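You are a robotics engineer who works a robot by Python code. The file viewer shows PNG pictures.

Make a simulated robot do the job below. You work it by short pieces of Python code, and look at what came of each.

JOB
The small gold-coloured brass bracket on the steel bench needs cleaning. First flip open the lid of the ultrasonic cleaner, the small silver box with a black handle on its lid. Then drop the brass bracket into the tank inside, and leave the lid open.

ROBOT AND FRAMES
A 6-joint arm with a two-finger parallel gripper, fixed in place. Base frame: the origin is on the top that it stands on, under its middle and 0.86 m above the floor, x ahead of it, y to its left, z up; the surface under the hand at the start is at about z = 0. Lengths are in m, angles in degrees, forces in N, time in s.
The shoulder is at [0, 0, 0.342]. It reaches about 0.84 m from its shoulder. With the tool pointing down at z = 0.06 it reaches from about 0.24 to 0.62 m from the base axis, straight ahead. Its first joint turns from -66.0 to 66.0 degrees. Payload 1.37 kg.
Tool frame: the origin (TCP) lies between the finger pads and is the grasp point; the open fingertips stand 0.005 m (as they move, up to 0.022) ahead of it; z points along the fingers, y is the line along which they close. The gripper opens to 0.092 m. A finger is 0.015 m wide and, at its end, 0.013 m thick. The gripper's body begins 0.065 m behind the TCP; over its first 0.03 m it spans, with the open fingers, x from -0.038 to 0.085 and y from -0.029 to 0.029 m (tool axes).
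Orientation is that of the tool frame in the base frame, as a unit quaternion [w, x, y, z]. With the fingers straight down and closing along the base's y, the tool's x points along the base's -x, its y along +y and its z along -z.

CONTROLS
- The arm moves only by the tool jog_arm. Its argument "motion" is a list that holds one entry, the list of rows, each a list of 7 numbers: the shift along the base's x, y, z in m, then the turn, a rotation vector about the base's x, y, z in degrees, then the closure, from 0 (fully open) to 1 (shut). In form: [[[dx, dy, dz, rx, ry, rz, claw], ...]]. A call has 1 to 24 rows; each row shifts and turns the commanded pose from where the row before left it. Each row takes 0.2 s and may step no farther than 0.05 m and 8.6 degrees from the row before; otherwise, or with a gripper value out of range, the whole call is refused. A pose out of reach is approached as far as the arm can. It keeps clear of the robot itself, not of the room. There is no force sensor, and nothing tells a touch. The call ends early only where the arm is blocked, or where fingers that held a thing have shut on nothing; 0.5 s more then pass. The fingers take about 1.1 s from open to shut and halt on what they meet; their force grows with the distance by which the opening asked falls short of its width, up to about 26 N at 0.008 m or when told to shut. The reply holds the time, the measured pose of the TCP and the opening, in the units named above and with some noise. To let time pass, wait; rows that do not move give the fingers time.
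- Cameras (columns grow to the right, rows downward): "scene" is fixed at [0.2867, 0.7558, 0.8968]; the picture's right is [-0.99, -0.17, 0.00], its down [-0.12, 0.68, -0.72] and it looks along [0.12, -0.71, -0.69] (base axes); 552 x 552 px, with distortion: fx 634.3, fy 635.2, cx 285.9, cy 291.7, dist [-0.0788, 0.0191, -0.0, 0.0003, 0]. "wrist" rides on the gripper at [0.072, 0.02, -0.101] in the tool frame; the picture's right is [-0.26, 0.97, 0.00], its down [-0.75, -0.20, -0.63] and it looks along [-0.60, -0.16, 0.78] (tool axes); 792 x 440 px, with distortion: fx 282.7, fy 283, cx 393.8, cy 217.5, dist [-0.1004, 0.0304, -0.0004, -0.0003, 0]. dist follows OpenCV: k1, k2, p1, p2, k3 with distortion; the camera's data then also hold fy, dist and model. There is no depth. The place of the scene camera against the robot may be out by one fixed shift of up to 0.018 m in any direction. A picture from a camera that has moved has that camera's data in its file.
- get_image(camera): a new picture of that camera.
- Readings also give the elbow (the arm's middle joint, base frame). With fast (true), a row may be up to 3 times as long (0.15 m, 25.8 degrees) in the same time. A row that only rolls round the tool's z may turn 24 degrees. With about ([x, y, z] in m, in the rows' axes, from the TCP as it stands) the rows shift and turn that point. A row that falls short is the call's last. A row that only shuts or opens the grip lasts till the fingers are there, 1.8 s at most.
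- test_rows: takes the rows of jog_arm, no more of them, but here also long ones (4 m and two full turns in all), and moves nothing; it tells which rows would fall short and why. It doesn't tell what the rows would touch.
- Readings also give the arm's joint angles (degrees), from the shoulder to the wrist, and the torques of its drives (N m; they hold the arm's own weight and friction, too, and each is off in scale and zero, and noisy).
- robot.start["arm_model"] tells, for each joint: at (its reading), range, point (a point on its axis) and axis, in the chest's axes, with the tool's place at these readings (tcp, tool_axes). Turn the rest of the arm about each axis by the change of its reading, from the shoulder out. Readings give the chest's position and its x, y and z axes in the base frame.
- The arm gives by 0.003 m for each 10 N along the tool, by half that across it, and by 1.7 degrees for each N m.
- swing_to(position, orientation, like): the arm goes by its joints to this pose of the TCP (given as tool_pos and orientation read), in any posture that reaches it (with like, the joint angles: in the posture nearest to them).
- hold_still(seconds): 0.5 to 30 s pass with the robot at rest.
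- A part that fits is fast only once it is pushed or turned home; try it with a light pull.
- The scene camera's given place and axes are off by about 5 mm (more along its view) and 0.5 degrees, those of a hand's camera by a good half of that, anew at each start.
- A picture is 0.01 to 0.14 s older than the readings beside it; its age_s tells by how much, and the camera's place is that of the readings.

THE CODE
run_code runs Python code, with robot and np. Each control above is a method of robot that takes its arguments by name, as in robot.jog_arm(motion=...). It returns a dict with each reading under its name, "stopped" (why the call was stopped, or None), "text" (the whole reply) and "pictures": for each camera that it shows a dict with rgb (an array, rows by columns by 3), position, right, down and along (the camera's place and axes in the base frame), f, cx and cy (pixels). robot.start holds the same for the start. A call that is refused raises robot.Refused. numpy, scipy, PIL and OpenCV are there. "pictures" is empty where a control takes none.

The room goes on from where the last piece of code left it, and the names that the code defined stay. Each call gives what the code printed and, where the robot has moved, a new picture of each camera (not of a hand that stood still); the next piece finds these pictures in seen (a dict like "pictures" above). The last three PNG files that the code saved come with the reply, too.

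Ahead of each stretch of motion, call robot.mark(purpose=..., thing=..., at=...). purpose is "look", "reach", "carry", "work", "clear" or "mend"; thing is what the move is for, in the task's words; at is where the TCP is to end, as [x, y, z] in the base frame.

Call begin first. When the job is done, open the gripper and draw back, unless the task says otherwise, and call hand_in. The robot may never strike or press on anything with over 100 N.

Request:
begin()

```text
The code runs in /workdir/runs/start0.
t: 0.0
tool_pos: [0.3933, 0.0701, 0.5069]
orientation: [0.0, -0.001, 1.0, 0.0]
grip_width: 0.0921
joint angles: [-10.1, 14.0, 0.0, 78.4, 0.0, 87.6, 10.1]
joint torques: [-0.25, -8.28, -1.2, -3.44, 0.05, 0.04, 0.01]
elbow: [0.1138, 0.0189, 0.6824]
chest position: [-0.0007, -0.0, 0.3424]
chest axes: [[1.0, 0.0, 0.0], [0.0, 1.0, 0.0], [0.0, 0.0, 1.0]]
at 0 s; pictures: scene, wrist
```

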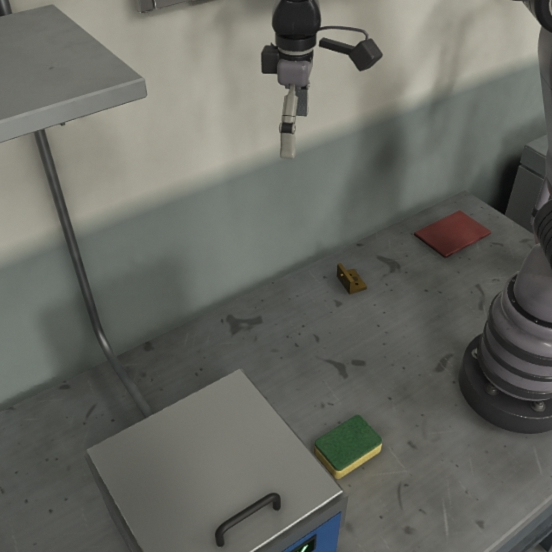

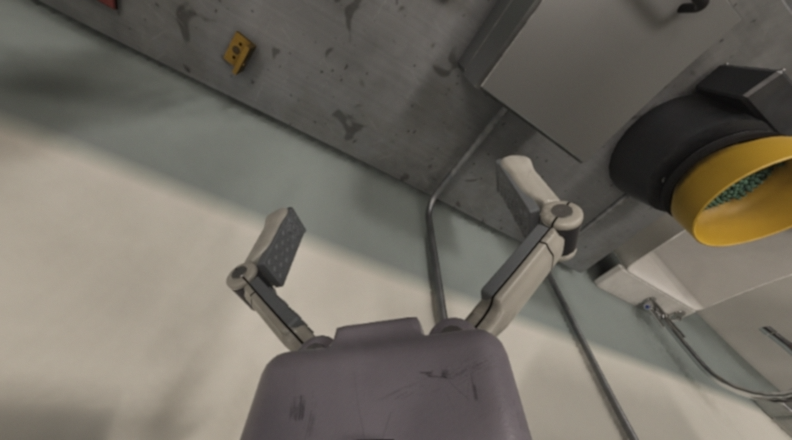

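```python
import cv2
from PIL import Image
print({k:v for k,v in robot.start.items() if k not in('pictures',)})
for c,p in robot.start['pictures'].items():
    print(c,{k:v for k,v in p.items() if k!='rgb'})
S0=robot.start['pictures']['scene'];W0=robot.start['pictures']['wrist']
def crop(p,x0,y0,x1,y1,s,name,grid=20):
    im=cv2.resize(p['rgb'][y0:y1,x0:x1],None,fx=s,fy=s,interpolation=cv2.INTER_CUBIC)
    im=np.ascontiguousarray(im)
    if grid:
        for x in range((x0//grid+1)*grid,x1,grid):
            X=int((x-x0+.5)*s);cv2.line(im,(X,0),(X,8),(255,255,0),1);cv2.putText(im,str(x),(X-12,20),0,.35,(255,255,0),1)
        for y in range((y0//grid+1)*grid,y1,grid):
            Y=int((y-y0+.5)*s);cv2.line(im,(0,Y),(8,Y),(255,255,0),1);cv2.putText(im,str(y),(10,Y+4),0,.35,(255,255,0),1)
    Image.fromarray(im).save(name)
crop(S0,0,0,552,552,2,'a.png',50)
crop(W0,0,0,792,440,2,'b.png',50)
crop(S0,70,350,400,552,4,'c.png')
```

```text
{'stopped': None, 'text': 't: 0.0\ntool_pos: [0.3933, 0.0701, 0.5069]\norientation: [0.0, -0.001, 1.0, 0.0]\ngrip_width: 0.0921\njoint angles: [-10.1, 14.0, 0.0, 78.4, 0.0, 87.6, 10.1]\njoint torques: [-0.25, -8.28, -1.2, -3.44, 0.05, 0.04, 0.01]\nelbow: [0.1138, 0.0189, 0.6824]\nchest position: [-0.0007, -0.0, 0.3424]\nchest axes: [[1.0, 0.0, 0.0], [0.0, 1.0, 0.0], [0.0, 0.0, 1.0]]', 't': 0.0, 'tool_pos': [0.3933, 0.0701, 0.5069], 'orientation': [0.0, -0.001, 1.0, 0.0], 'grip_width': 0.0921, 'joint angles': [-10.1, 14.0, 0.0, 78.4, 0.0, 87.6, 10.1], 'joint torques': [-0.25, -8.28, -1.2, -3.44, 0.05, 0.04, 0.01], 'elbow': [0.1138, 0.0189, 0.6824], 'chest position': [-0.0007, -0.0, 0.3424], 'chest axes': [[1.0, 0.0, 0.0], [0.0, 1.0, 0.0], [0.0, 0.0, 1.0]], 'arm_model': {'at': [-10.14, 14.04, 0.0, 78.38, 0.0, 87.57, 10.12], 'range': [[-64.0, 64.0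], [-84.0, 118.0], [0.0, 0.0], [2.0, 147.0], [-164.0, 164.0], [-115.0, 115.0], [-172.0, 172.0]], 'point': [[0.0, 0.0, -0.122], [0.0, 0.0, 0.0], [0.0257, 0.0046, 0.1043], [0.1147, 0.0205, 0.3403], [0.2046, 0.0366, 0.367], [0.3929, 0.0703, 0.3589], [0.393, 0.0703, 0.2909]], 'axis': [[0.0, 0.0, -1.0], [-0.1761, 0.9844, 0.0], [0.0, 0.0, 0.0], [-0.1761, 0.9844, 0.0], [0.9835, 0.1759, -0.0423], [-0.1761, 0.9844, 0.0], [0.0001, 0.0, -1.0]], 'slides': [False, False, False, False, False, False, False], 'tcp': [0.393, 0.0703, 0.1649], 'tool_axes': [[-1.0, -0.0003, -0.0001], [-0.0003, 1.0, 0.0], [0.0001, 0.0, -1.0]]}}
scene {'position': array([0.2867, 0.7558, 0.8968]), 'right': array([-0.9859, -0.1672,  0.    ]), 'down': array([-0.1153,  0.6798, -0.7243]), 'along': array([ 0.1211, -0.7141, -0.6895]), 'f': 634.3, 'cx': 285.9, 'cy': 291.7, 'fy': 635.2, 'dist': array([-0.0788,  0.0191, -0.    ,  0.0003,  0.    ]), 'model': 'radial', 'age_s': 0.027}
wrist {'position': array([0.3212, 0.0894, 0.606 ]), 'right': array([0.2617, 0.9651, 0.0019]), 'down': array([ 0.7539, -0.2057,  0.624 ]), 'along': array([ 0.6026, -0.1619, -0.7814]), 'f': 282.7, 'cx': 393.8, 'cy': 217.5, 'fy': 283.0, 'dist': array([-0.1004,  0.0304, -0.0004, -0.0003,  0.    ]), 'model': 'radial', 'age_s': 0.02}
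at 0 s; pictures: a.png, b.png, c.png
```

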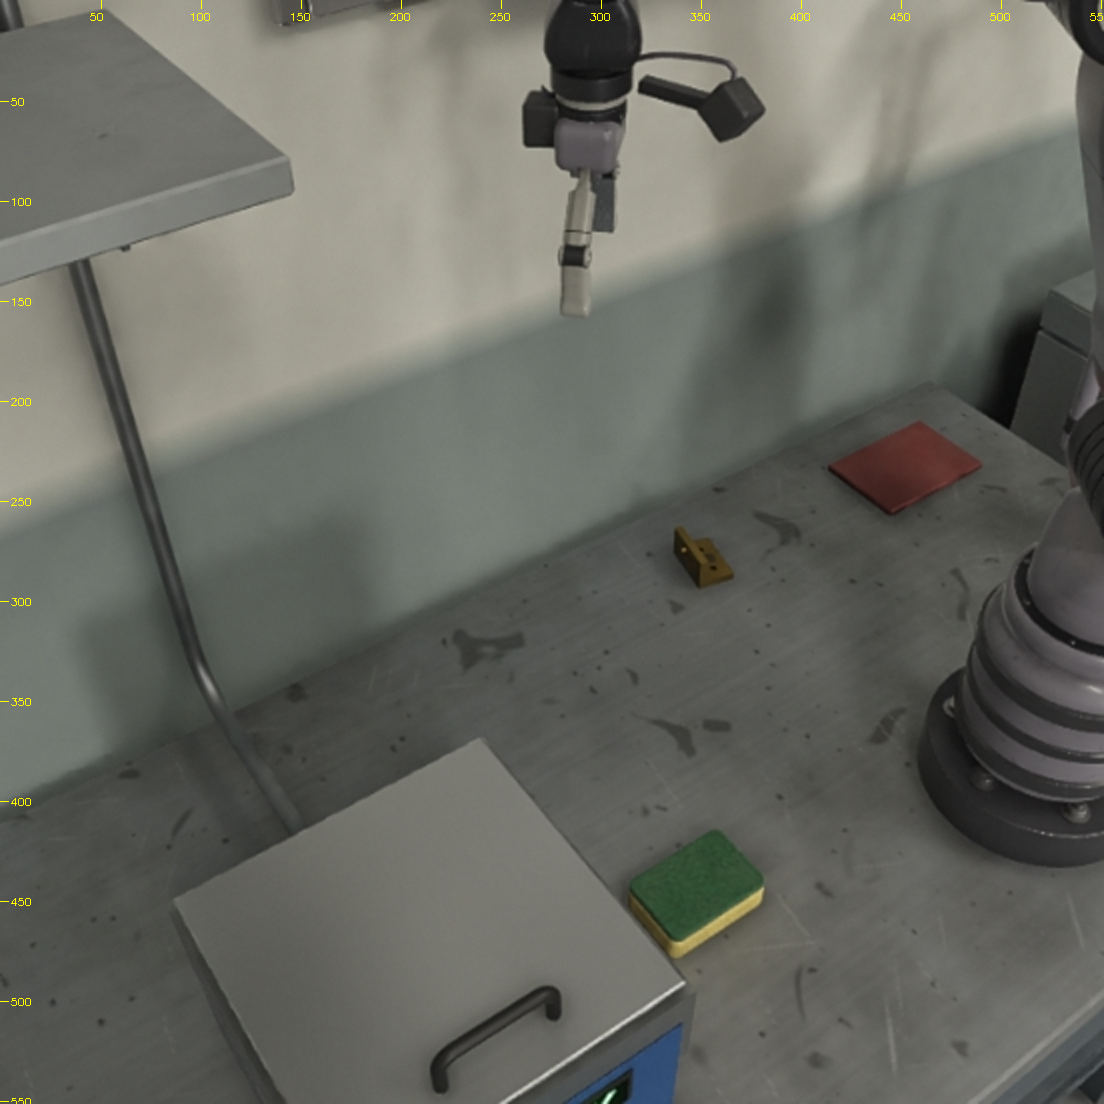

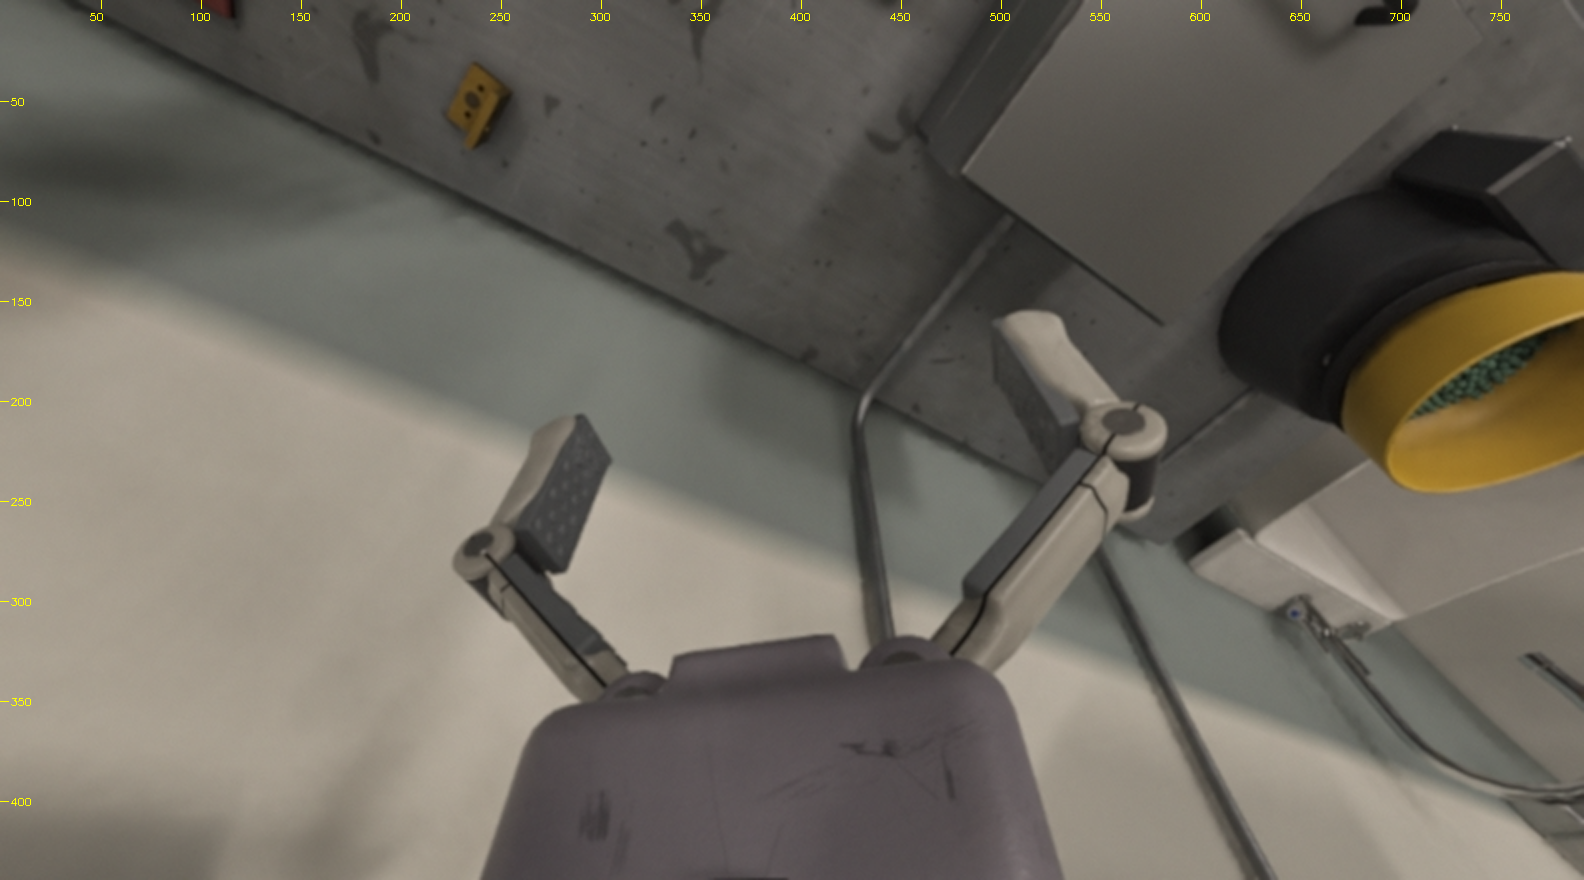

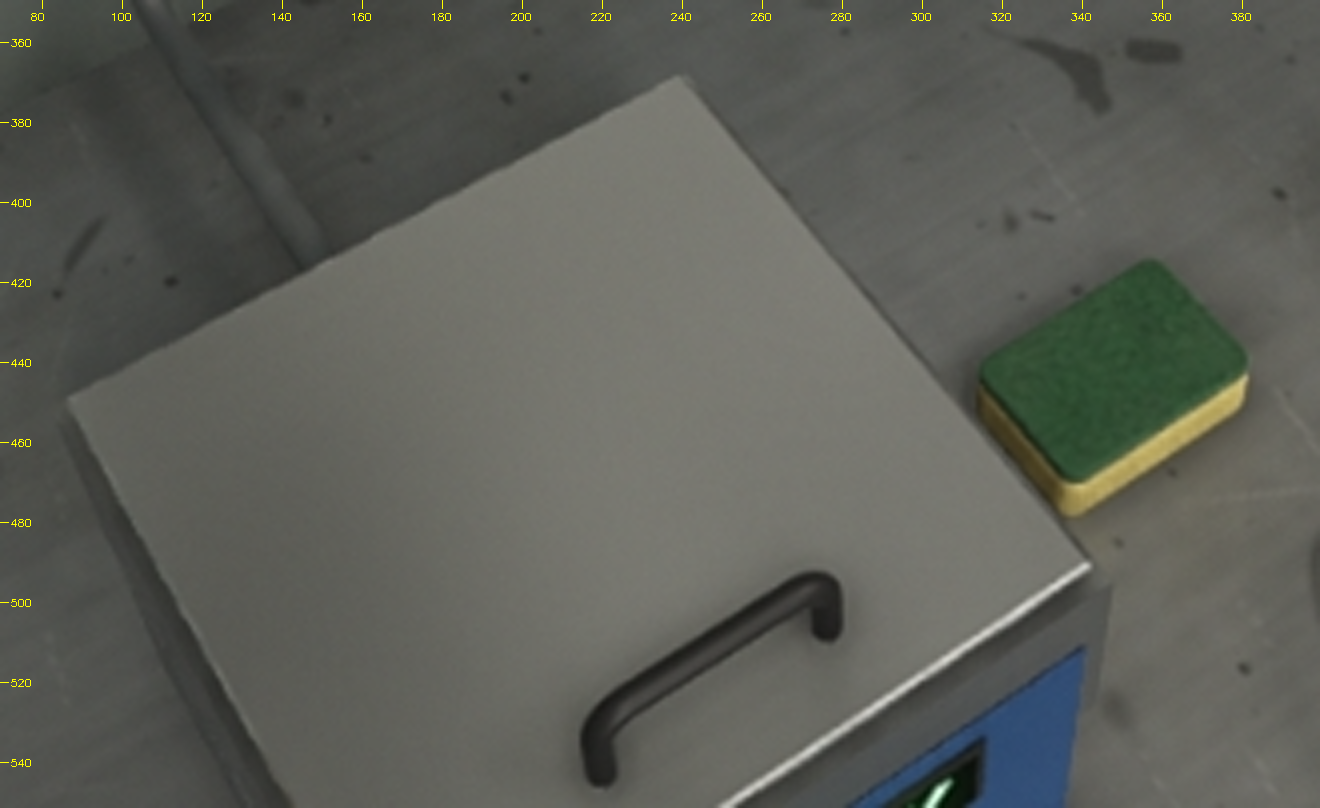

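```python
from scipy.spatial.transform import Rotation as R
np.set_printoptions(precision=4,suppress=True,linewidth=150)
def Kmat(p): return np.array([[p['f'],0,p['cx']],[0,p.get('fy',p['f']),p['cy']],[0,0,1.]])
def Rm(p): return np.array([p['right'],p['down'],p['along']]).T
def ray(p,u,v):
    x=cv2.undistortPointsIter(np.array([[[u,v]]],float),Kmat(p),np.array(p['dist'],float),None,None,(3,100,1e-9))[0,0]
    d=Rm(p)@np.array([x[0],x[1],1]);return np.array(p['position'],float),d/np.linalg.norm(d)
def onz(p,u,v,z):
    o,d=ray(p,u,v);return o+d*(z-o[2])/d[2]
def proj(p,X):
    X=np.atleast_2d(np.array(X,float));c=(X-p['position'])@Rm(p)
    return cv2.projectPoints(c,np.zeros(3),np.zeros(3),Kmat(p),np.array(p['dist'],float))[0][:,0]
def tri(*obs):
    A=np.zeros((3,3));b=np.zeros(3);rs=[ray(*o) for o in obs]
    for o,d in rs:
        M=np.eye(3)-np.outer(d,d);A+=M;b+=M@o
    X=np.linalg.solve(A,b)
    return X,[round(float(np.linalg.norm(np.cross(X-o,d))),4) for o,d in rs]
print('corner A',tri((S0,240,368.5),(W0,481,86)))
print('corner B',tri((S0,86.5,449.5),(W0,582,162)))
print('bracket',tri((S0,352,279),(W0,238,52)))
print('stain',tri((S0,240,324),(W0,347,124)))
print('stain',tri((S0,148,346),(W0,404,177)))
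print('stain',tri((S0,338,303),(W0,275,52)))
crop(S0,320,250,390,310,12,'a.png',10)
crop(W0,205,15,275,85,12,'b.png',10)
crop(W0,440,0,792,200,4,'c.png',20)
```

```text
corner A (array([0.4502, 0.1853, 0.1809]), [0.001, 0.001])
corner B (array([0.6211, 0.3514, 0.1761]), [0.0012, 0.0012])
bracket (array([ 0.3131, -0.2086,  0.0232]), [0.0003, 0.0003])
stain (array([ 0.5131, -0.0673, -0.0007]), [0.0041, 0.0041])
stain (array([0.6722, 0.0215, 0.0038]), [0.0022, 0.0022])
stain (array([ 0.3343, -0.1456,  0.0123]), [0.0003, 0.0003])
at 0 s; pictures: a.png, b.png, c.png
```

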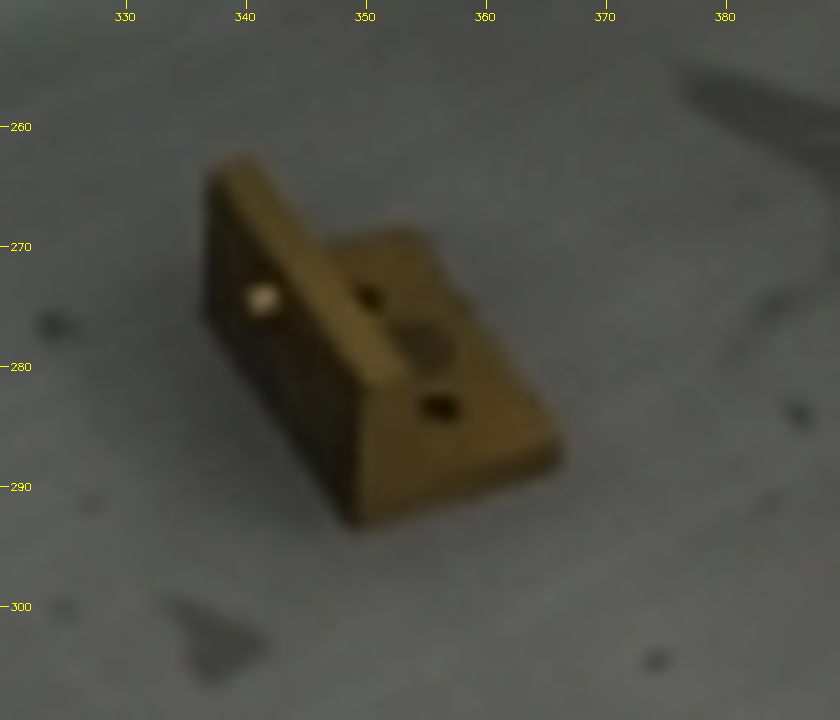

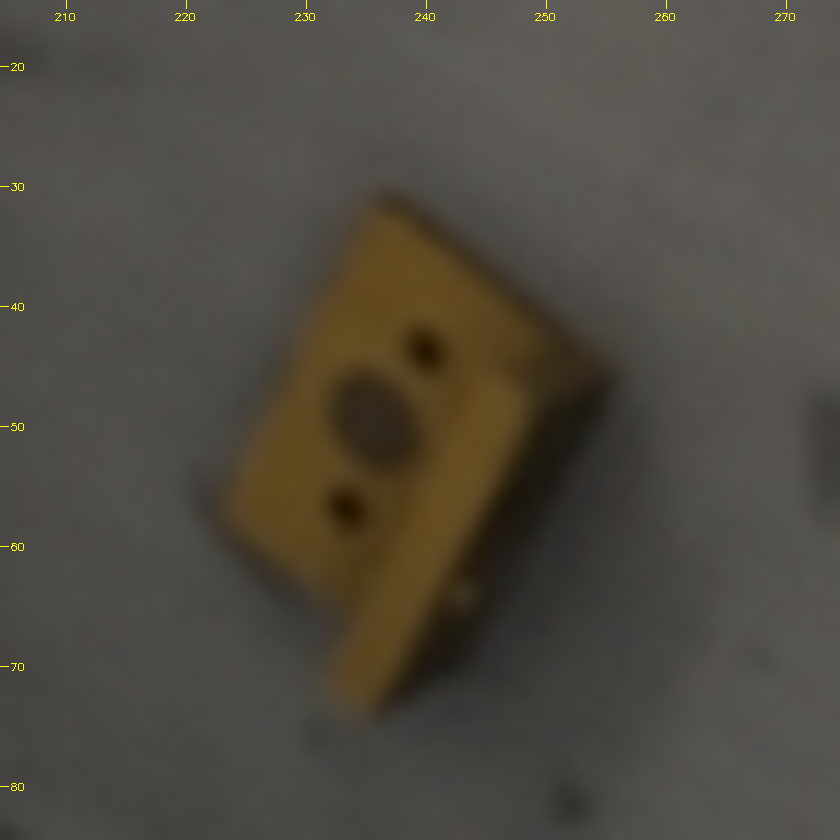

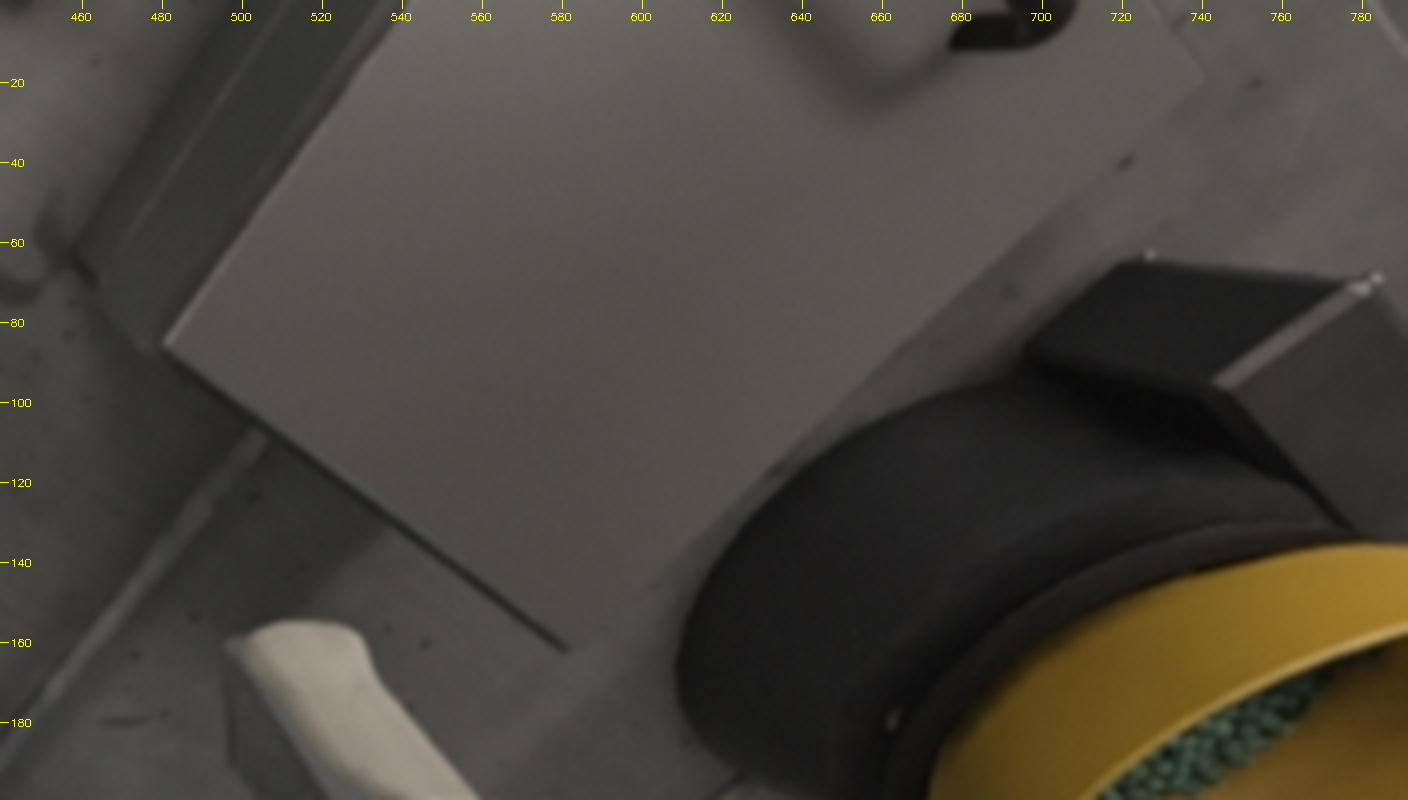

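```python
for z in (0.17,0.178):
    A=onz(S0,240,368.5,z);B=onz(S0,86.5,449.5,z);C=onz(S0,342.5,490.5,z)
    print(z,A,B,C,np.linalg.norm(B-A),np.linalg.norm(C-A),np.degrees(np.arctan2(*(B-A)[[1,0]])),np.degrees(np.arctan2(*(C-A)[[1,0]])))
    print(' feet',onz(S0,276.5,507,z),onz(S0,219.5,543,z))
    a=onz(W0,481,86,z);b=onz(W0,582,162,z);d=onz(W0,741,18,z)
    print(' wrist',a,b,d,np.linalg.norm(b-a),np.linalg.norm(d-b),onz(W0,680,8,z))
print('foot',tri((S0,219.5,543),(W0,680,8)))
print('holes',tri((S0,356,283.5),(W0,240,43.5)),tri((S0,350.3,274.2),(W0,233.3,57)))
print('top',tri((S0,351.5,281),(W0,246.5,47)),tri((S0,339,263),(W0,233.8,73)))
print('base',tri((S0,366,286),(W0,236.5,31)),tri((S0,353.5,268.5),(W0,222.5,58)),tri((S0,349,293.5),(W0,256,45.5)))
print('wall base',[onz(S0,u,v,0) for u,v in[(0,407),(200,310),(465,192)]],[onz(W0,u,v,0) for u,v in[(30,0),(240,104),(430,194)]])
print('pipe',tri((S0,101,335),(W0,431,205)))
print('shelf',[ (z,onz(S0,145,79,z),onz(S0,52,4,z),onz(S0,0,122,z)) for z in (.4,.5,.55,.6)])
print('sponge',onz(S0,348,442,.03))
print('TCP in scene',proj(S0,[[0.3933,0.0701+.05,0.502],[0.3933,0.0701-.05,0.502]]))
```

```text
0.17 [0.4537 0.1763 0.17  ] [0.6252 0.3474 0.17  ] [0.2836 0.3484 0.17  ] 0.24225648616016823 0.2419770709509893 44.928818508836954 134.6803361469334
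 feet [0.3615 0.3843 0.17  ] [0.4198 0.4414 0.17  ]
 wrist [0.4524 0.1877 0.17  ] [0.6239 0.355  0.17  ] [0.4529 0.5315 0.17  ] 0.2395132058367036 0.24577872542540732 [0.4179 0.4527 0.17  ]
0.178 [0.4519 0.1827 0.178 ] [0.6215 0.3519 0.178 ] [0.2836 0.3529 0.178 ] 0.23958993155191105 0.23931359190915125 44.92881850883694 134.68033614693343
 feet [0.3607 0.3884 0.178 ] [0.4184 0.4449 0.178 ]
 wrist [0.45   0.1859 0.178 ] [0.6183 0.3501 0.178 ] [0.4504 0.5233 0.178 ] 0.23511846811492917 0.24126902404145492 [0.4161 0.4461 0.178 ]
foot (array([0.417 , 0.4454, 0.179 ]), [0.0011, 0.0011])
holes (array([ 0.3028, -0.1972,  0.0228]), [0.0013, 0.0013]) (array([ 0.3178, -0.2216,  0.0241]), [0.0003, 0.0003])
top (array([ 0.3119, -0.1775,  0.046 ]), [0.0012, 0.0012]) (array([ 0.3423, -0.2218,  0.0507]), [0.0007, 0.0007])
base (array([ 0.2828, -0.1916,  0.0241]), [0.0007, 0.0007]) (array([ 0.313 , -0.245 ,  0.0201]), [0.0003, 0.0003]) (array([ 0.3144, -0.1736,  0.0151]), [0.0011, 0.0011])
wall base [array([0.8885, 0.1986, 0.    ]), array([ 0.6042, -0.0923,  0.    ]), array([ 0.0664, -0.6001,  0.    ])] [array([ 0.1482, -0.5258,  0.    ]), array([ 0.4017, -0.2728,  0.    ]), array([0.7383, 0.0742, 0.    ])]
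pipe (array([0.7281, 0.071 , 0.0724]), [0.007, 0.007])
shelf [(0.4, array([ 0.7143, -0.2594,  0.4   ]), array([ 1.0589, -0.6064,  0.4   ]), array([ 0.8996, -0.0752,  0.4   ])), (0.5, array([ 0.6283, -0.0551,  0.5   ]), array([ 0.9034, -0.3322,  0.5   ]), array([0.7762, 0.092 , 0.5   ])), (0.55, array([0.5852, 0.0471, 0.55  ]), array([ 0.8257, -0.1951,  0.55  ]), array([0.7145, 0.1757, 0.55  ])), (0.6, array([0.5422, 0.1493, 0.6   ]), array([ 0.748, -0.058,  0.6  ]), array([0.6529, 0.2593, 0.6   ]))]
sponge [0.2834 0.1836 0.03  ]
TCP in scene [[286.9282 155.977 ]
 [299.8483 115.288 ]]
at 0 s; pictures: none, as the robot has not moved
```

```python
from scipy.optimize import least_squares
AM=robot.start['arm_model'];CH=np.array([0,0,0.342])
def fk(q,pts=False):
    Rr=np.eye(3);t=np.zeros(3);P=[]
    for i in range(7):
        ax=np.array(AM['axis'][i],float);p=np.array(AM['point'][i],float)
        P.append(Rr@p+t+CH)
        if np.linalg.norm(ax)<.5: continue
        Ri=R.from_rotvec(ax/np.linalg.norm(ax)*np.radians(q[i]-AM['at'][i])).as_matrix()
        t=t+Rr@(p-Ri@p);Rr=Rr@Ri
    pos=Rr@np.array(AM['tcp'])+t+CH;Ro=Rr@np.array(AM['tool_axes']).T
    return (pos,Ro,P) if pts else (pos,Ro)
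def ik(pos,Ro,q0):
    q0=np.array(q0,float)
    def f(q):
        p,r=fk(q);return np.r_[(p-pos)*10,R.from_matrix(r@Ro.T).as_rotvec(),(q-q0)*1e-5]
    s=least_squares(f,q0);return s.x,np.linalg.norm(s.fun[:6])
def quat(Ro):
    x=R.from_matrix(Ro).as_quat();return [float(x[3]),*map(float,x[:3])]
def rot(q): return R.from_quat([*q[1:],q[0]]).as_matrix()
def rv(ax,deg): return R.from_rotvec(np.array(ax,float)*np.radians(deg)).as_matrix()
Z=np.array([0,0,1.]);yaw=44.7
U=rv(Z,yaw)@[1,0,0];N=rv(Z,yaw)@[0,1,0]
def unz(p): p=np.array(p);return np.array([p@U,p@N,p[2]])
def xyz(u,n,z): return u*U+n*N+z*Z
RD=np.diag([-1.,1,-1])
print([unz(p) for p in (A,B,C,a,b,d)])
print(unz(onz(S0,276.5,507,.178)),unz(onz(S0,219.5,543,.178)))
for z in (.2,.205,.21): print(z,unz(onz(S0,246,512,z)))
th=52
Rg=rv(N,-th)@rv(Z,yaw)@RD;print(Rg)
H=xyz(.57,-.186,.175);G=xyz(.565,.023,.206)-Rg[:,2]*0.008
q=[-45,20,0,110,0,-30,0]
for ph in range(0,111,10):
    Rl=rv(U,ph);p=H+Rl@(G-H);q,e=ik(p,Rl@Rg,q);P=fk(q,1)[2]
    print(ph,np.round(q,0),round(e,4),unz(p),'wrist',unz(P[5]),'elbow',unz(P[3]))
pre=G-Rg[:,2]*0.07+Z*0.04
qpre,e=ik(pre,Rg,[-45,20,0,110,0,-30,0]);print(pre,qpre,e)
q0=np.array(robot.start['joint angles'])
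for s in np.linspace(0,1,9):
    p,r=fk(q0+(qpre-q0)*s);print(unz(p))
```

```text
[array([ 0.4497, -0.188 ,  0.178 ]), array([ 0.6893, -0.187 ,  0.178 ]), array([0.4498, 0.0513, 0.178 ]), array([ 0.4506, -0.1844,  0.178 ]), array([ 0.6858, -0.1861,  0.178 ]), array([0.6883, 0.0552, 0.178 ])]
[0.5295 0.0224 0.178 ] [0.6103 0.0219 0.178 ]
0.2 [0.5689 0.0167 0.2   ]
0.205 [0.5701 0.0189 0.205 ]
0.21 [0.5713 0.0212 0.21  ]
[[-0.4376 -0.7034  0.5601]
 [-0.4331  0.7108  0.5543]
 [-0.788   0.     -0.6157]]
0 [-48.  44.   0. 114.   5. -30.  -3.] 0.0 [0.5587 0.023  0.2109] wrist [0.4058 0.023  0.3303] elbow [0.2702 0.0153 0.5789]
10 [-44.  39.   0. 114. -16. -26.  22.] 0.0 [0.5587 0.0136 0.2467] wrist [ 0.4058 -0.0072  0.3642] elbow [ 0.2499 -0.0044  0.6007]
20 [-39.  36.   0. 113. -41. -27.  50.] 0.0 [ 0.5587 -0.0019  0.2802] wrist [ 0.4058 -0.0428  0.3924] elbow [ 0.2323 -0.0245  0.6155]
30 [-33.  34.   0. 110. -60. -32.  73.] 0.0 [ 0.5587 -0.023   0.3106] wrist [ 0.4058 -0.0827  0.414 ] elbow [ 0.2192 -0.0447  0.6236]
40 [-27.  33.   0. 107. -73. -40.  91.] 0.0 [ 0.5587 -0.049   0.3369] wrist [ 0.4058 -0.1258  0.4283] elbow [ 0.2116 -0.0656  0.6254]
50 [-22.  34.   0. 103. -80. -49. 103.] 0.0 [ 0.5587 -0.0792  0.3582] wrist [ 0.4058 -0.1707  0.4349] elbow [ 0.2091 -0.088   0.6211]
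60 [-17.  37.   0.  98. -83. -58. 113.] 0.0 [ 0.5587 -0.1126  0.374 ] wrist [ 0.4058 -0.2161  0.4336] elbow [ 0.2109 -0.1123  0.6109]
70 [-12.  41.  -0.  93. -85. -66. 122.] 0.0 [ 0.5587 -0.1483  0.3837] wrist [ 0.4059 -0.2606  0.4245] elbow [ 0.2154 -0.1383  0.5947]
80 [ -8.  45.  -0.  87. -84. -74. 130.] 0.0 [ 0.5587 -0.1851  0.3871] wrist [ 0.4059 -0.3028  0.4077] elbow [ 0.2213 -0.1651  0.5726]
90 [ -5.  51.  -0.  80. -82. -81. 139.] 0.0 [ 0.5587 -0.2219  0.384 ] wrist [ 0.4059 -0.3414  0.3839] elbow [ 0.2274 -0.1913  0.5447]
100 [ -2.  57.  -0.  73. -79. -87. 147.] 0.0 [ 0.5587 -0.2577  0.3746] wrist [ 0.4059 -0.3753  0.3538] elbow [ 0.233  -0.2155  0.5112]
110 [  0.  64.  -0.  65. -75. -91. 156.] 0.0 [ 0.5587 -0.2912  0.3591] wrist [ 0.4059 -0.4035  0.3182] elbow [ 0.2376 -0.2362  0.4728]
[0.3417 0.3705 0.294 ] [-48.4524  27.2032  -0.     124.4847   7.3426 -23.8061  -4.4153] 2.3417954834698977e-07
[ 0.3284 -0.2265  0.5071]
[ 0.3753 -0.2115  0.4683]
[ 0.4169 -0.1886  0.432 ]
[ 0.4517 -0.1592  0.3988]
[ 0.4788 -0.1253  0.3692]
[ 0.4976 -0.0885  0.3435]
[ 0.5078 -0.0506  0.3222]
[ 0.5096 -0.013   0.3056]
[0.5035 0.023  0.294 ]
at 0 s; pictures: none, as the robot has not moved
```

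```python
th=54
Rg=rv(N,-th)@rv(Z,yaw)@RD
G=xyz(.565,.023,.21)-Rg[:,2]*0.008
pre=G-Rg[:,2]*0.10
qpre,e=ik(pre,Rg,[-45,20,0,110,0,-30,0]);print(unz(pre),qpre,e)
robot.mark(purpose='reach',thing='black handle on the lid of the ultrasonic cleaner',at=G.tolist())
r=robot.swing_to(position=pre.tolist(),orientation=quat(Rg),like=qpre.tolist());print(r['text'])
```

```text
[0.4776 0.023  0.2735] [-48.8018  28.5271  -0.     131.8045   5.8796 -34.4065  -2.4465] 1.6923530590461167e-07
t: 3.1
tool_pos: [0.3219, 0.3517, 0.2732]
orientation: [0.42, -0.341, 0.824, 0.172]
grip_width: 0.0921
joint angles: [-48.8, 28.4, 0.0, 131.9, 5.8, -34.4, -2.5]
joint torques: [-0.42, -9.95, -1.27, -2.13, 0.06, -0.67, 0.03]
elbow: [0.1298, 0.1494, 0.6445]
chest position: [-0.0007, -0.0, 0.3424]
chest axes: [[1.0, 0.0, 0.0], [0.0, 1.0, 0.0], [0.0, 0.0, 1.0]]
at 3 s; pictures: scene, wrist
```

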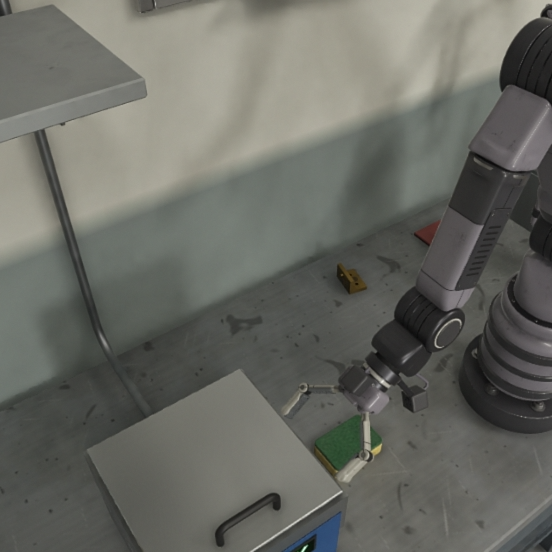

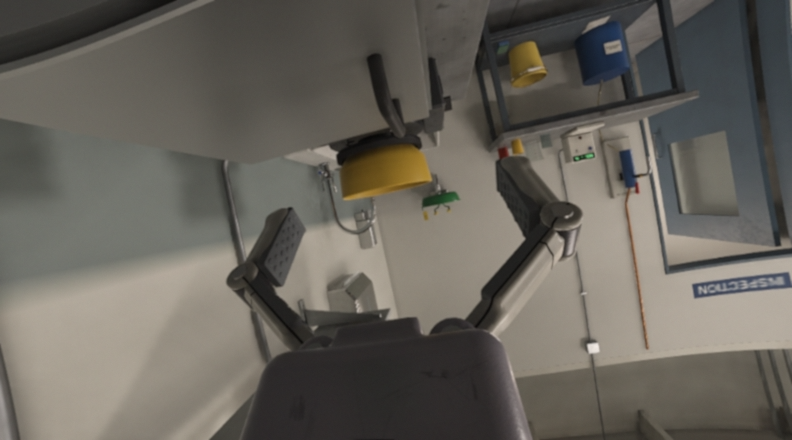

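```python
S1=seen['scene'];W1=seen['wrist']
def bright(p,g=0.6):
    q=dict(p);q['rgb']=(255*(p['rgb']/255.)**g).astype(np.uint8);return q
crop(bright(W1),340,30,460,160,8,'a.png',10)
crop(bright(W1),0,0,460,200,3,'b.png',20)
crop(bright(S1),200,360,440,552,5,'c.png',10)
print(unz(W1['position']))
print(proj(W1,[xyz(.5295,.022,.178),xyz(.61,.022,.178),xyz(.54,.022,.21),xyz(.60,.022,.21),xyz(.689,-.187,.178),xyz(.689,.053,.178),xyz(.45,-.187,.178)]))
```

```text
[0.3528 0.0422 0.2738]
[[373.7745  59.2993]
 [393.2886 101.6501]
 [387.1882 112.3631]
 [399.2269 133.0427]
 [250.8158 166.146 ]
 [429.2143 117.6258]
 [-94.469  102.5457]]
at 3 s; pictures: a.png, b.png, c.png
```

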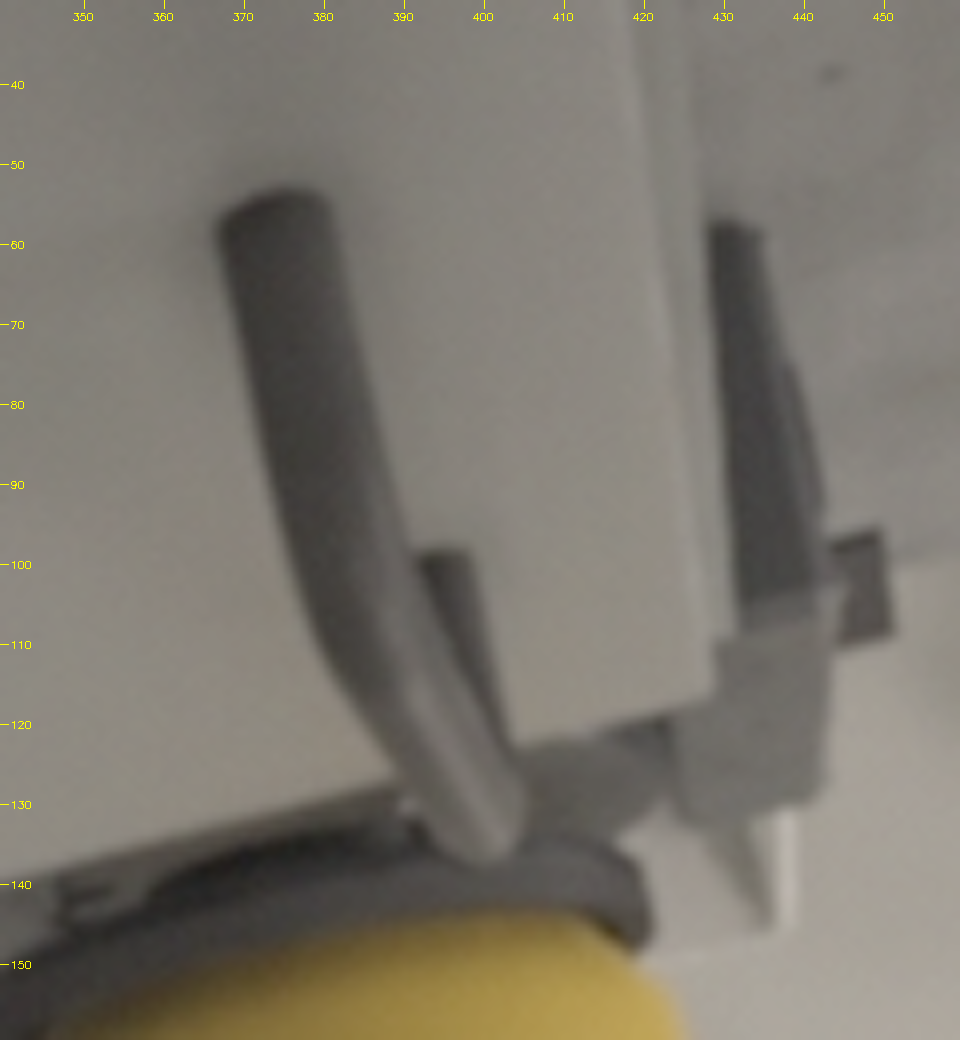

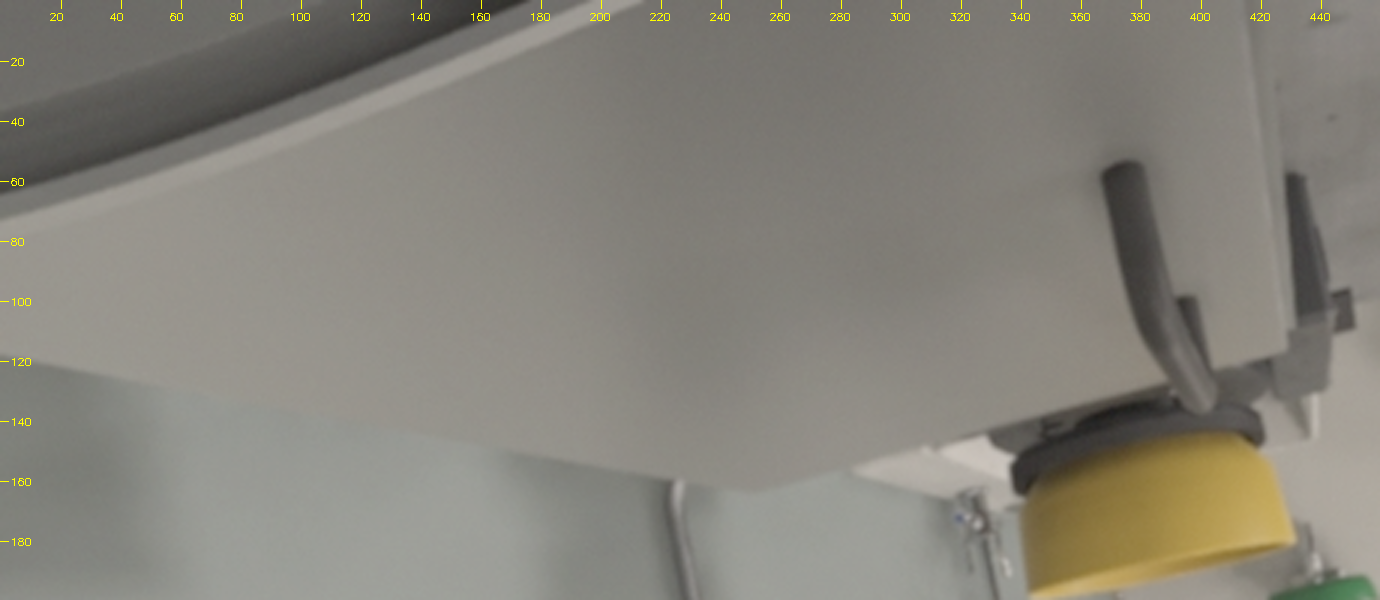

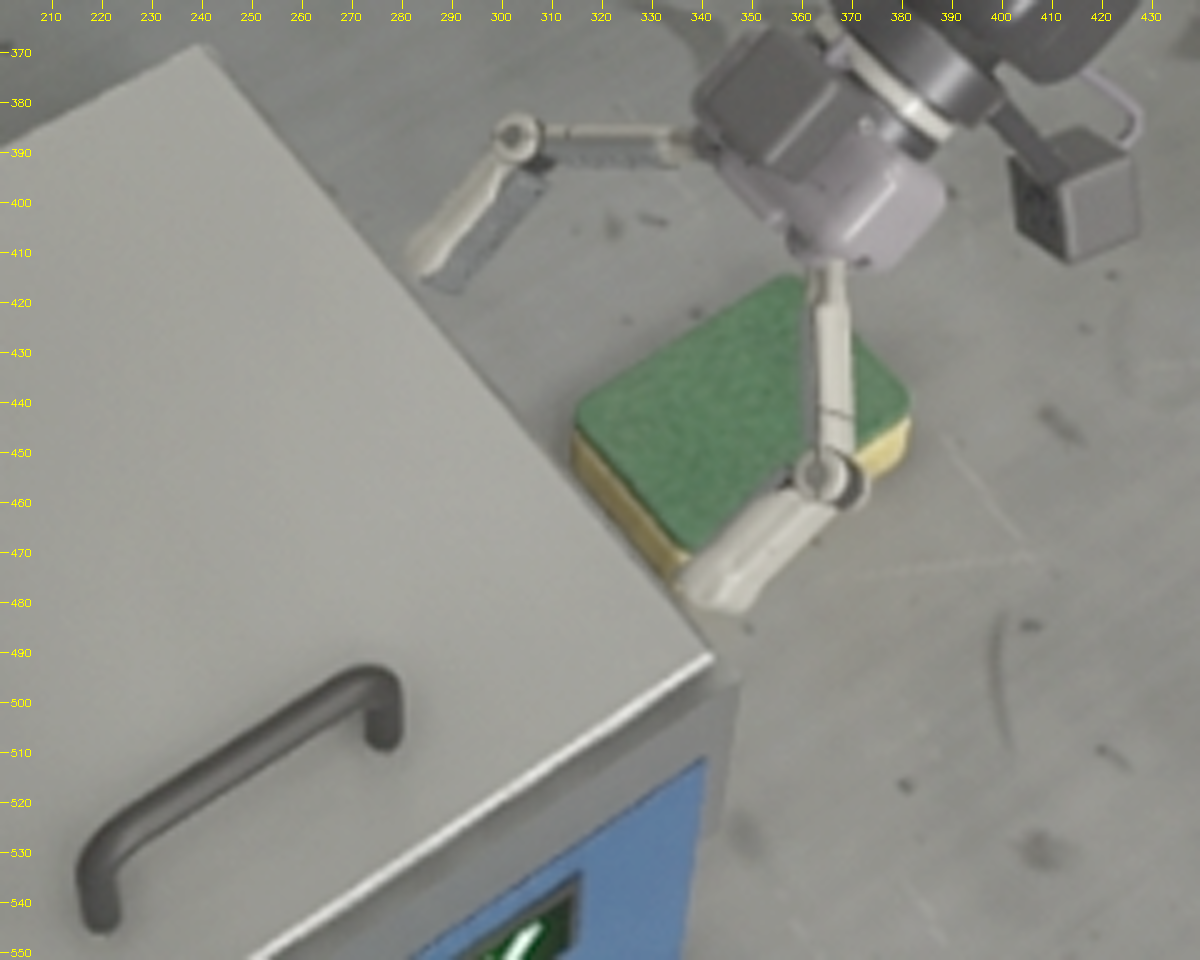

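```python
def T(*o):
    X,e=tri(*o);return unz(X),e
print('near foot',T((S1,276.5,506.5),(W1,373.7,57.5)))
print('far foot',T((S1,219.5,543),(W1,394,100),(W0,680,8)))
print('B',T((S1,86.5,449.5),(W1,251.5,163.5),(W0,582,162)),T((W1,251.5,163.5),(W0,582,162)))
print('D',T((W1,429,116.3),(W0,741,18)))
print('bar far',T((S1,223,526),(W1,400,132)),'bar near',T((S1,271,497),(W1,387,110)))
for z in (.175,.177):
  print([unz(onz(W1,*p,z)) for p in [(0,118),(120,140),(251.5,163.5),(429,116.3),(416,10),(0,73),(213,0)]])
# gripper in scene
tp=np.array(r['tool_pos']);Rt=rot(r['orientation'])
print(proj(S1,[tp+Rt@[0,s*.046,.005] for s in(1,-1)]),proj(W1,[tp+Rt@[0,s*.046,.005] for s in(1,-1)]))
print('shelf',T((S1,146,97),(W1,388,309)))
print('pipe',T((S1,37,130),(W1,268,358)))
crop(bright(W1),220,240,460,380,5,'a.png',10)
```

```text
near foot (array([0.529 , 0.0219, 0.1773]), [0.0004, 0.0004])
far foot (array([0.6098, 0.0231, 0.1777]), [0.0013, 0.0008, 0.0013])
B (array([ 0.6892, -0.1867,  0.1753]), [0.0018, 0.0013, 0.0008]) (array([ 0.6895, -0.186 ,  0.1744]), [0.0004, 0.0004])
D (array([0.6881, 0.0541, 0.1774]), [0.0012, 0.0012])
bar far (array([0.602 , 0.0217, 0.2092]), [0.0011, 0.0011]) bar near (array([0.5367, 0.0223, 0.2097]), [0.0003, 0.0003])
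[array([ 0.4716, -0.1894,  0.175 ]), array([ 0.527 , -0.1872,  0.175 ]), array([ 0.6885, -0.1849,  0.175 ]), array([0.6939, 0.0533, 0.175 ]), array([0.4995, 0.0526, 0.175 ]), array([ 0.4495, -0.1383,  0.175 ]), array([ 0.4523, -0.0282,  0.175 ])]
[array([ 0.4692, -0.1847,  0.177 ]), array([ 0.5235, -0.1826,  0.177 ]), array([ 0.6817, -0.1803,  0.177 ]), array([0.687, 0.053, 0.177]), array([0.4965, 0.0524, 0.177 ]), array([ 0.4476, -0.1346,  0.177 ]), array([ 0.4503, -0.0268,  0.177 ])]
[[336.6884 475.3411]
 [288.4422 418.8382]] [[497.4644 177.9526]
 [303.9712 221.1418]]
shelf (array([ 0.6096, -0.0852,  0.5209]), [0.1535, 0.1535])
pipe (array([ 0.6597, -0.2679,  0.5114]), [0.081, 0.081])
at 3 s; pictures: a.png
```

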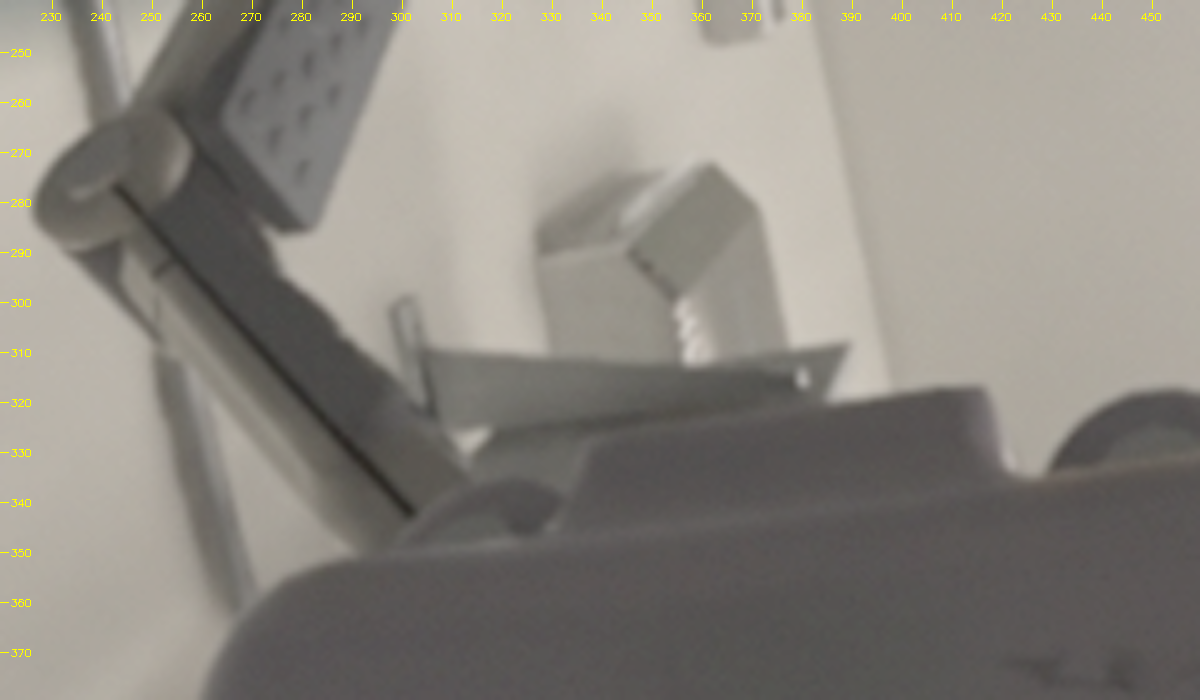

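```python
cur={'p':pre.copy(),'R':Rg.copy(),'c':0.0}
def rows_for(poses):
    p,Ro=cur['p'],cur['R'];rows=[]
    for pp,RR,c in poses:
        rows.append([*map(float,pp-p),*map(float,np.degrees(R.from_matrix(RR@Ro.T).as_rotvec())),float(c)]);p,Ro=pp,RR
    return rows
def go(poses):
    rows=rows_for(poses)
    r=robot.jog_arm(motion=[rows]);print(r['text'])
    if r['stopped']:
        print('STOPPED',r['stopped']);cur.update(p=np.array(r['tool_pos']),R=rot(r['orientation']))
    else: cur.update(p=poses[-1][0],R=poses[-1][1],c=poses[-1][2])
    print('unz',unz(r['tool_pos']),'err',unz(np.array(r['tool_pos'])-poses[-1][0]),unz(np.degrees(R.from_matrix(rot(r['orientation'])@poses[-1][1].T).as_rotvec())))
    return r
def ease(n): s=np.arange(1,n+1)/n;return s*s*(3-2*s)
G=xyz(.565,.0227,.2093)-Rg[:,2]*0.007
poses=[(pre+(G-pre)*s,Rg,0.65*(i+1)/7) for i,s in enumerate(ease(7))]
r=go(poses)
```

```text
t: 4.8
tool_pos: [0.3819, 0.4084, 0.2125]
orientation: [0.418, -0.341, 0.824, 0.171]
grip_width: 0.032
joint angles: [-47.9, 44.2, 0.0, 114.3, 4.7, -32.4, -2.3]
joint torques: [-0.18, -12.13, -1.21, -2.22, -0.03, -0.74, 0.05]
elbow: [0.1826, 0.2009, 0.5768]
joints allow a turn about the tool's z of: [170.0, -170.0]
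chest position: [-0.0007, -0.0, 0.3424]
chest axes: [[1.0, 0.0, 0.0], [0.0, 1.0, 0.0], [0.0, 0.0, 1.0]]
unz [0.5587 0.0217 0.2125] err [-0.0006 -0.001  -0.0009] [-0.1878  0.2814  0.1676]
at 5 s; pictures: scene, wrist
```

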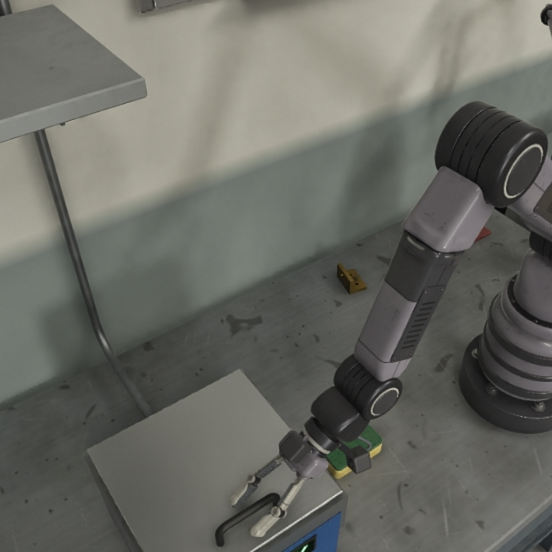

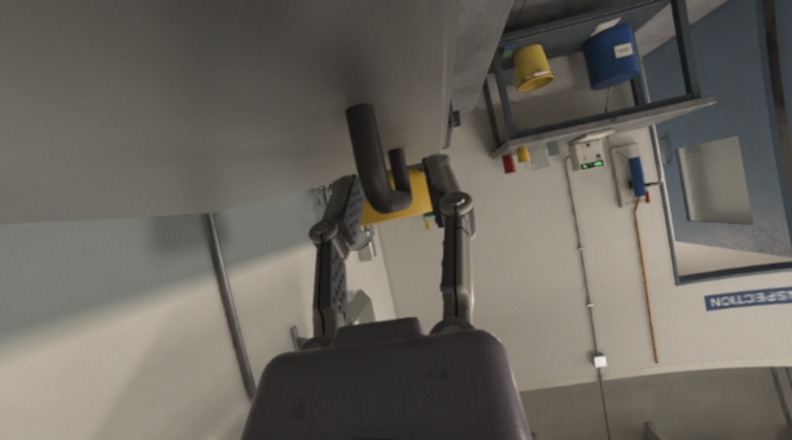

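```python
S2=seen['scene'];W2=seen['wrist']
print('near foot',T((S1,276.5,506.5),(W1,373.7,57.5),(W2,359,110)),T((W1,373.7,57.5),(W2,359,110)))
print('far foot',T((S1,219.5,543),(W1,394,100),(W2,395.5,150.5)))
r=go([(G,Rg,0.97)])
H=xyz(.57,-.186,.174)
def arc(ph,c=0.97):
    Rl=rv(U,ph);return (H+Rl@(G-H),Rl@Rg,c)
print(robot.test_rows(motion=[rows_for([arc(a) for a in range(5,111,5)])])['text'])
```

```text
near foot (array([0.529 , 0.0221, 0.1776]), [0.0005, 0.0004, 0.0004]) (array([0.5265, 0.0228, 0.1786]), [0.0003, 0.0003])
far foot (array([0.6101, 0.0226, 0.1774]), [0.0009, 0.0008, 0.0006])
t: 6.6
tool_pos: [0.3817, 0.4087, 0.2125]
orientation: [0.418, -0.342, 0.824, 0.172]
grip_width: 0.0095
joint angles: [-47.9, 44.2, 0.0, 114.3, 4.7, -32.4, -2.3]
joint torques: [-0.13, -12.36, -1.11, -2.33, -0.07, -0.63, 0.07]
elbow: [0.1834, 0.2037, 0.5794]
joints allow a turn about the tool's z of: [170.0, -170.0]
chest position: [-0.0007, -0.0, 0.3424]
chest axes: [[1.0, 0.0, 0.0], [0.0, 1.0, 0.0], [0.0, 0.0, 1.0]]
unz [0.5588 0.022  0.2125] err [-0.0005 -0.0007 -0.0009] [-0.1414  0.2622  0.31  ]
every row is in reach
at 7 s; pictures: scene, wrist
```

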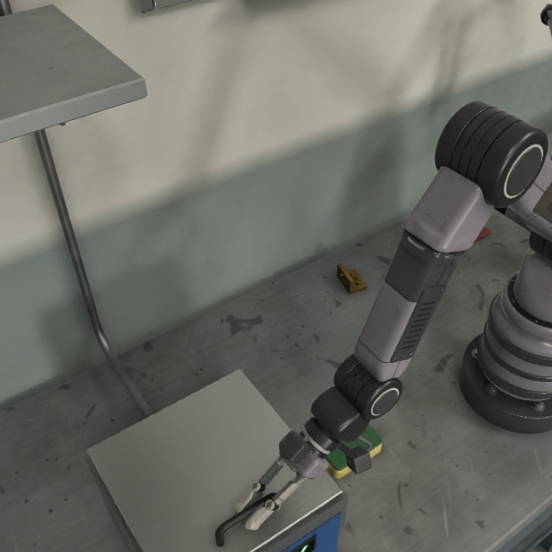

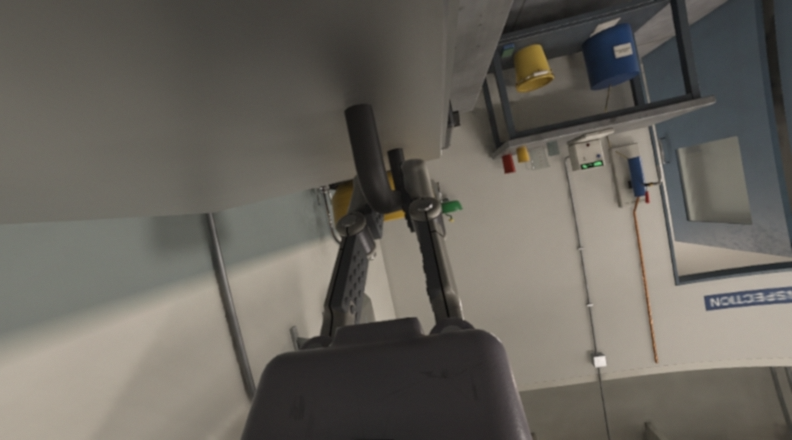

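```python
S3=seen['scene'];W3=seen['wrist'];log=[r]
robot.mark(purpose='work',thing='lid of the ultrasonic cleaner',at=arc(100)[0].tolist())
r=go([arc(a) for a in (1.5,4,8,12,16,20,24,28,32,36,40)]);log.append(r)
```

```text
t: 9.3
tool_pos: [0.4308, 0.3607, 0.3415]
orientation: [0.278, -0.181, 0.831, 0.446]
grip_width: 0.0095
joint angles: [-27.9, 32.7, 0.0, 108.1, -69.2, -40.2, 87.2]
joint torques: [7.33, -7.39, -1.11, -2.39, 1.13, 2.3, 0.07]
elbow: [0.1944, 0.1029, 0.625]
joints allow a turn about the tool's z of: [80.0, -260.0]
chest position: [-0.0007, -0.0, 0.3424]
chest axes: [[1.0, 0.0, 0.0001], [0.0, 1.0, 0.0], [-0.0001, 0.0, 1.0]]
unz [ 0.5599 -0.0466  0.3415] err [0.0006 0.0048 0.0032] [-0.1371 -0.273   0.7394]
at 9 s; pictures: scene, wrist
```

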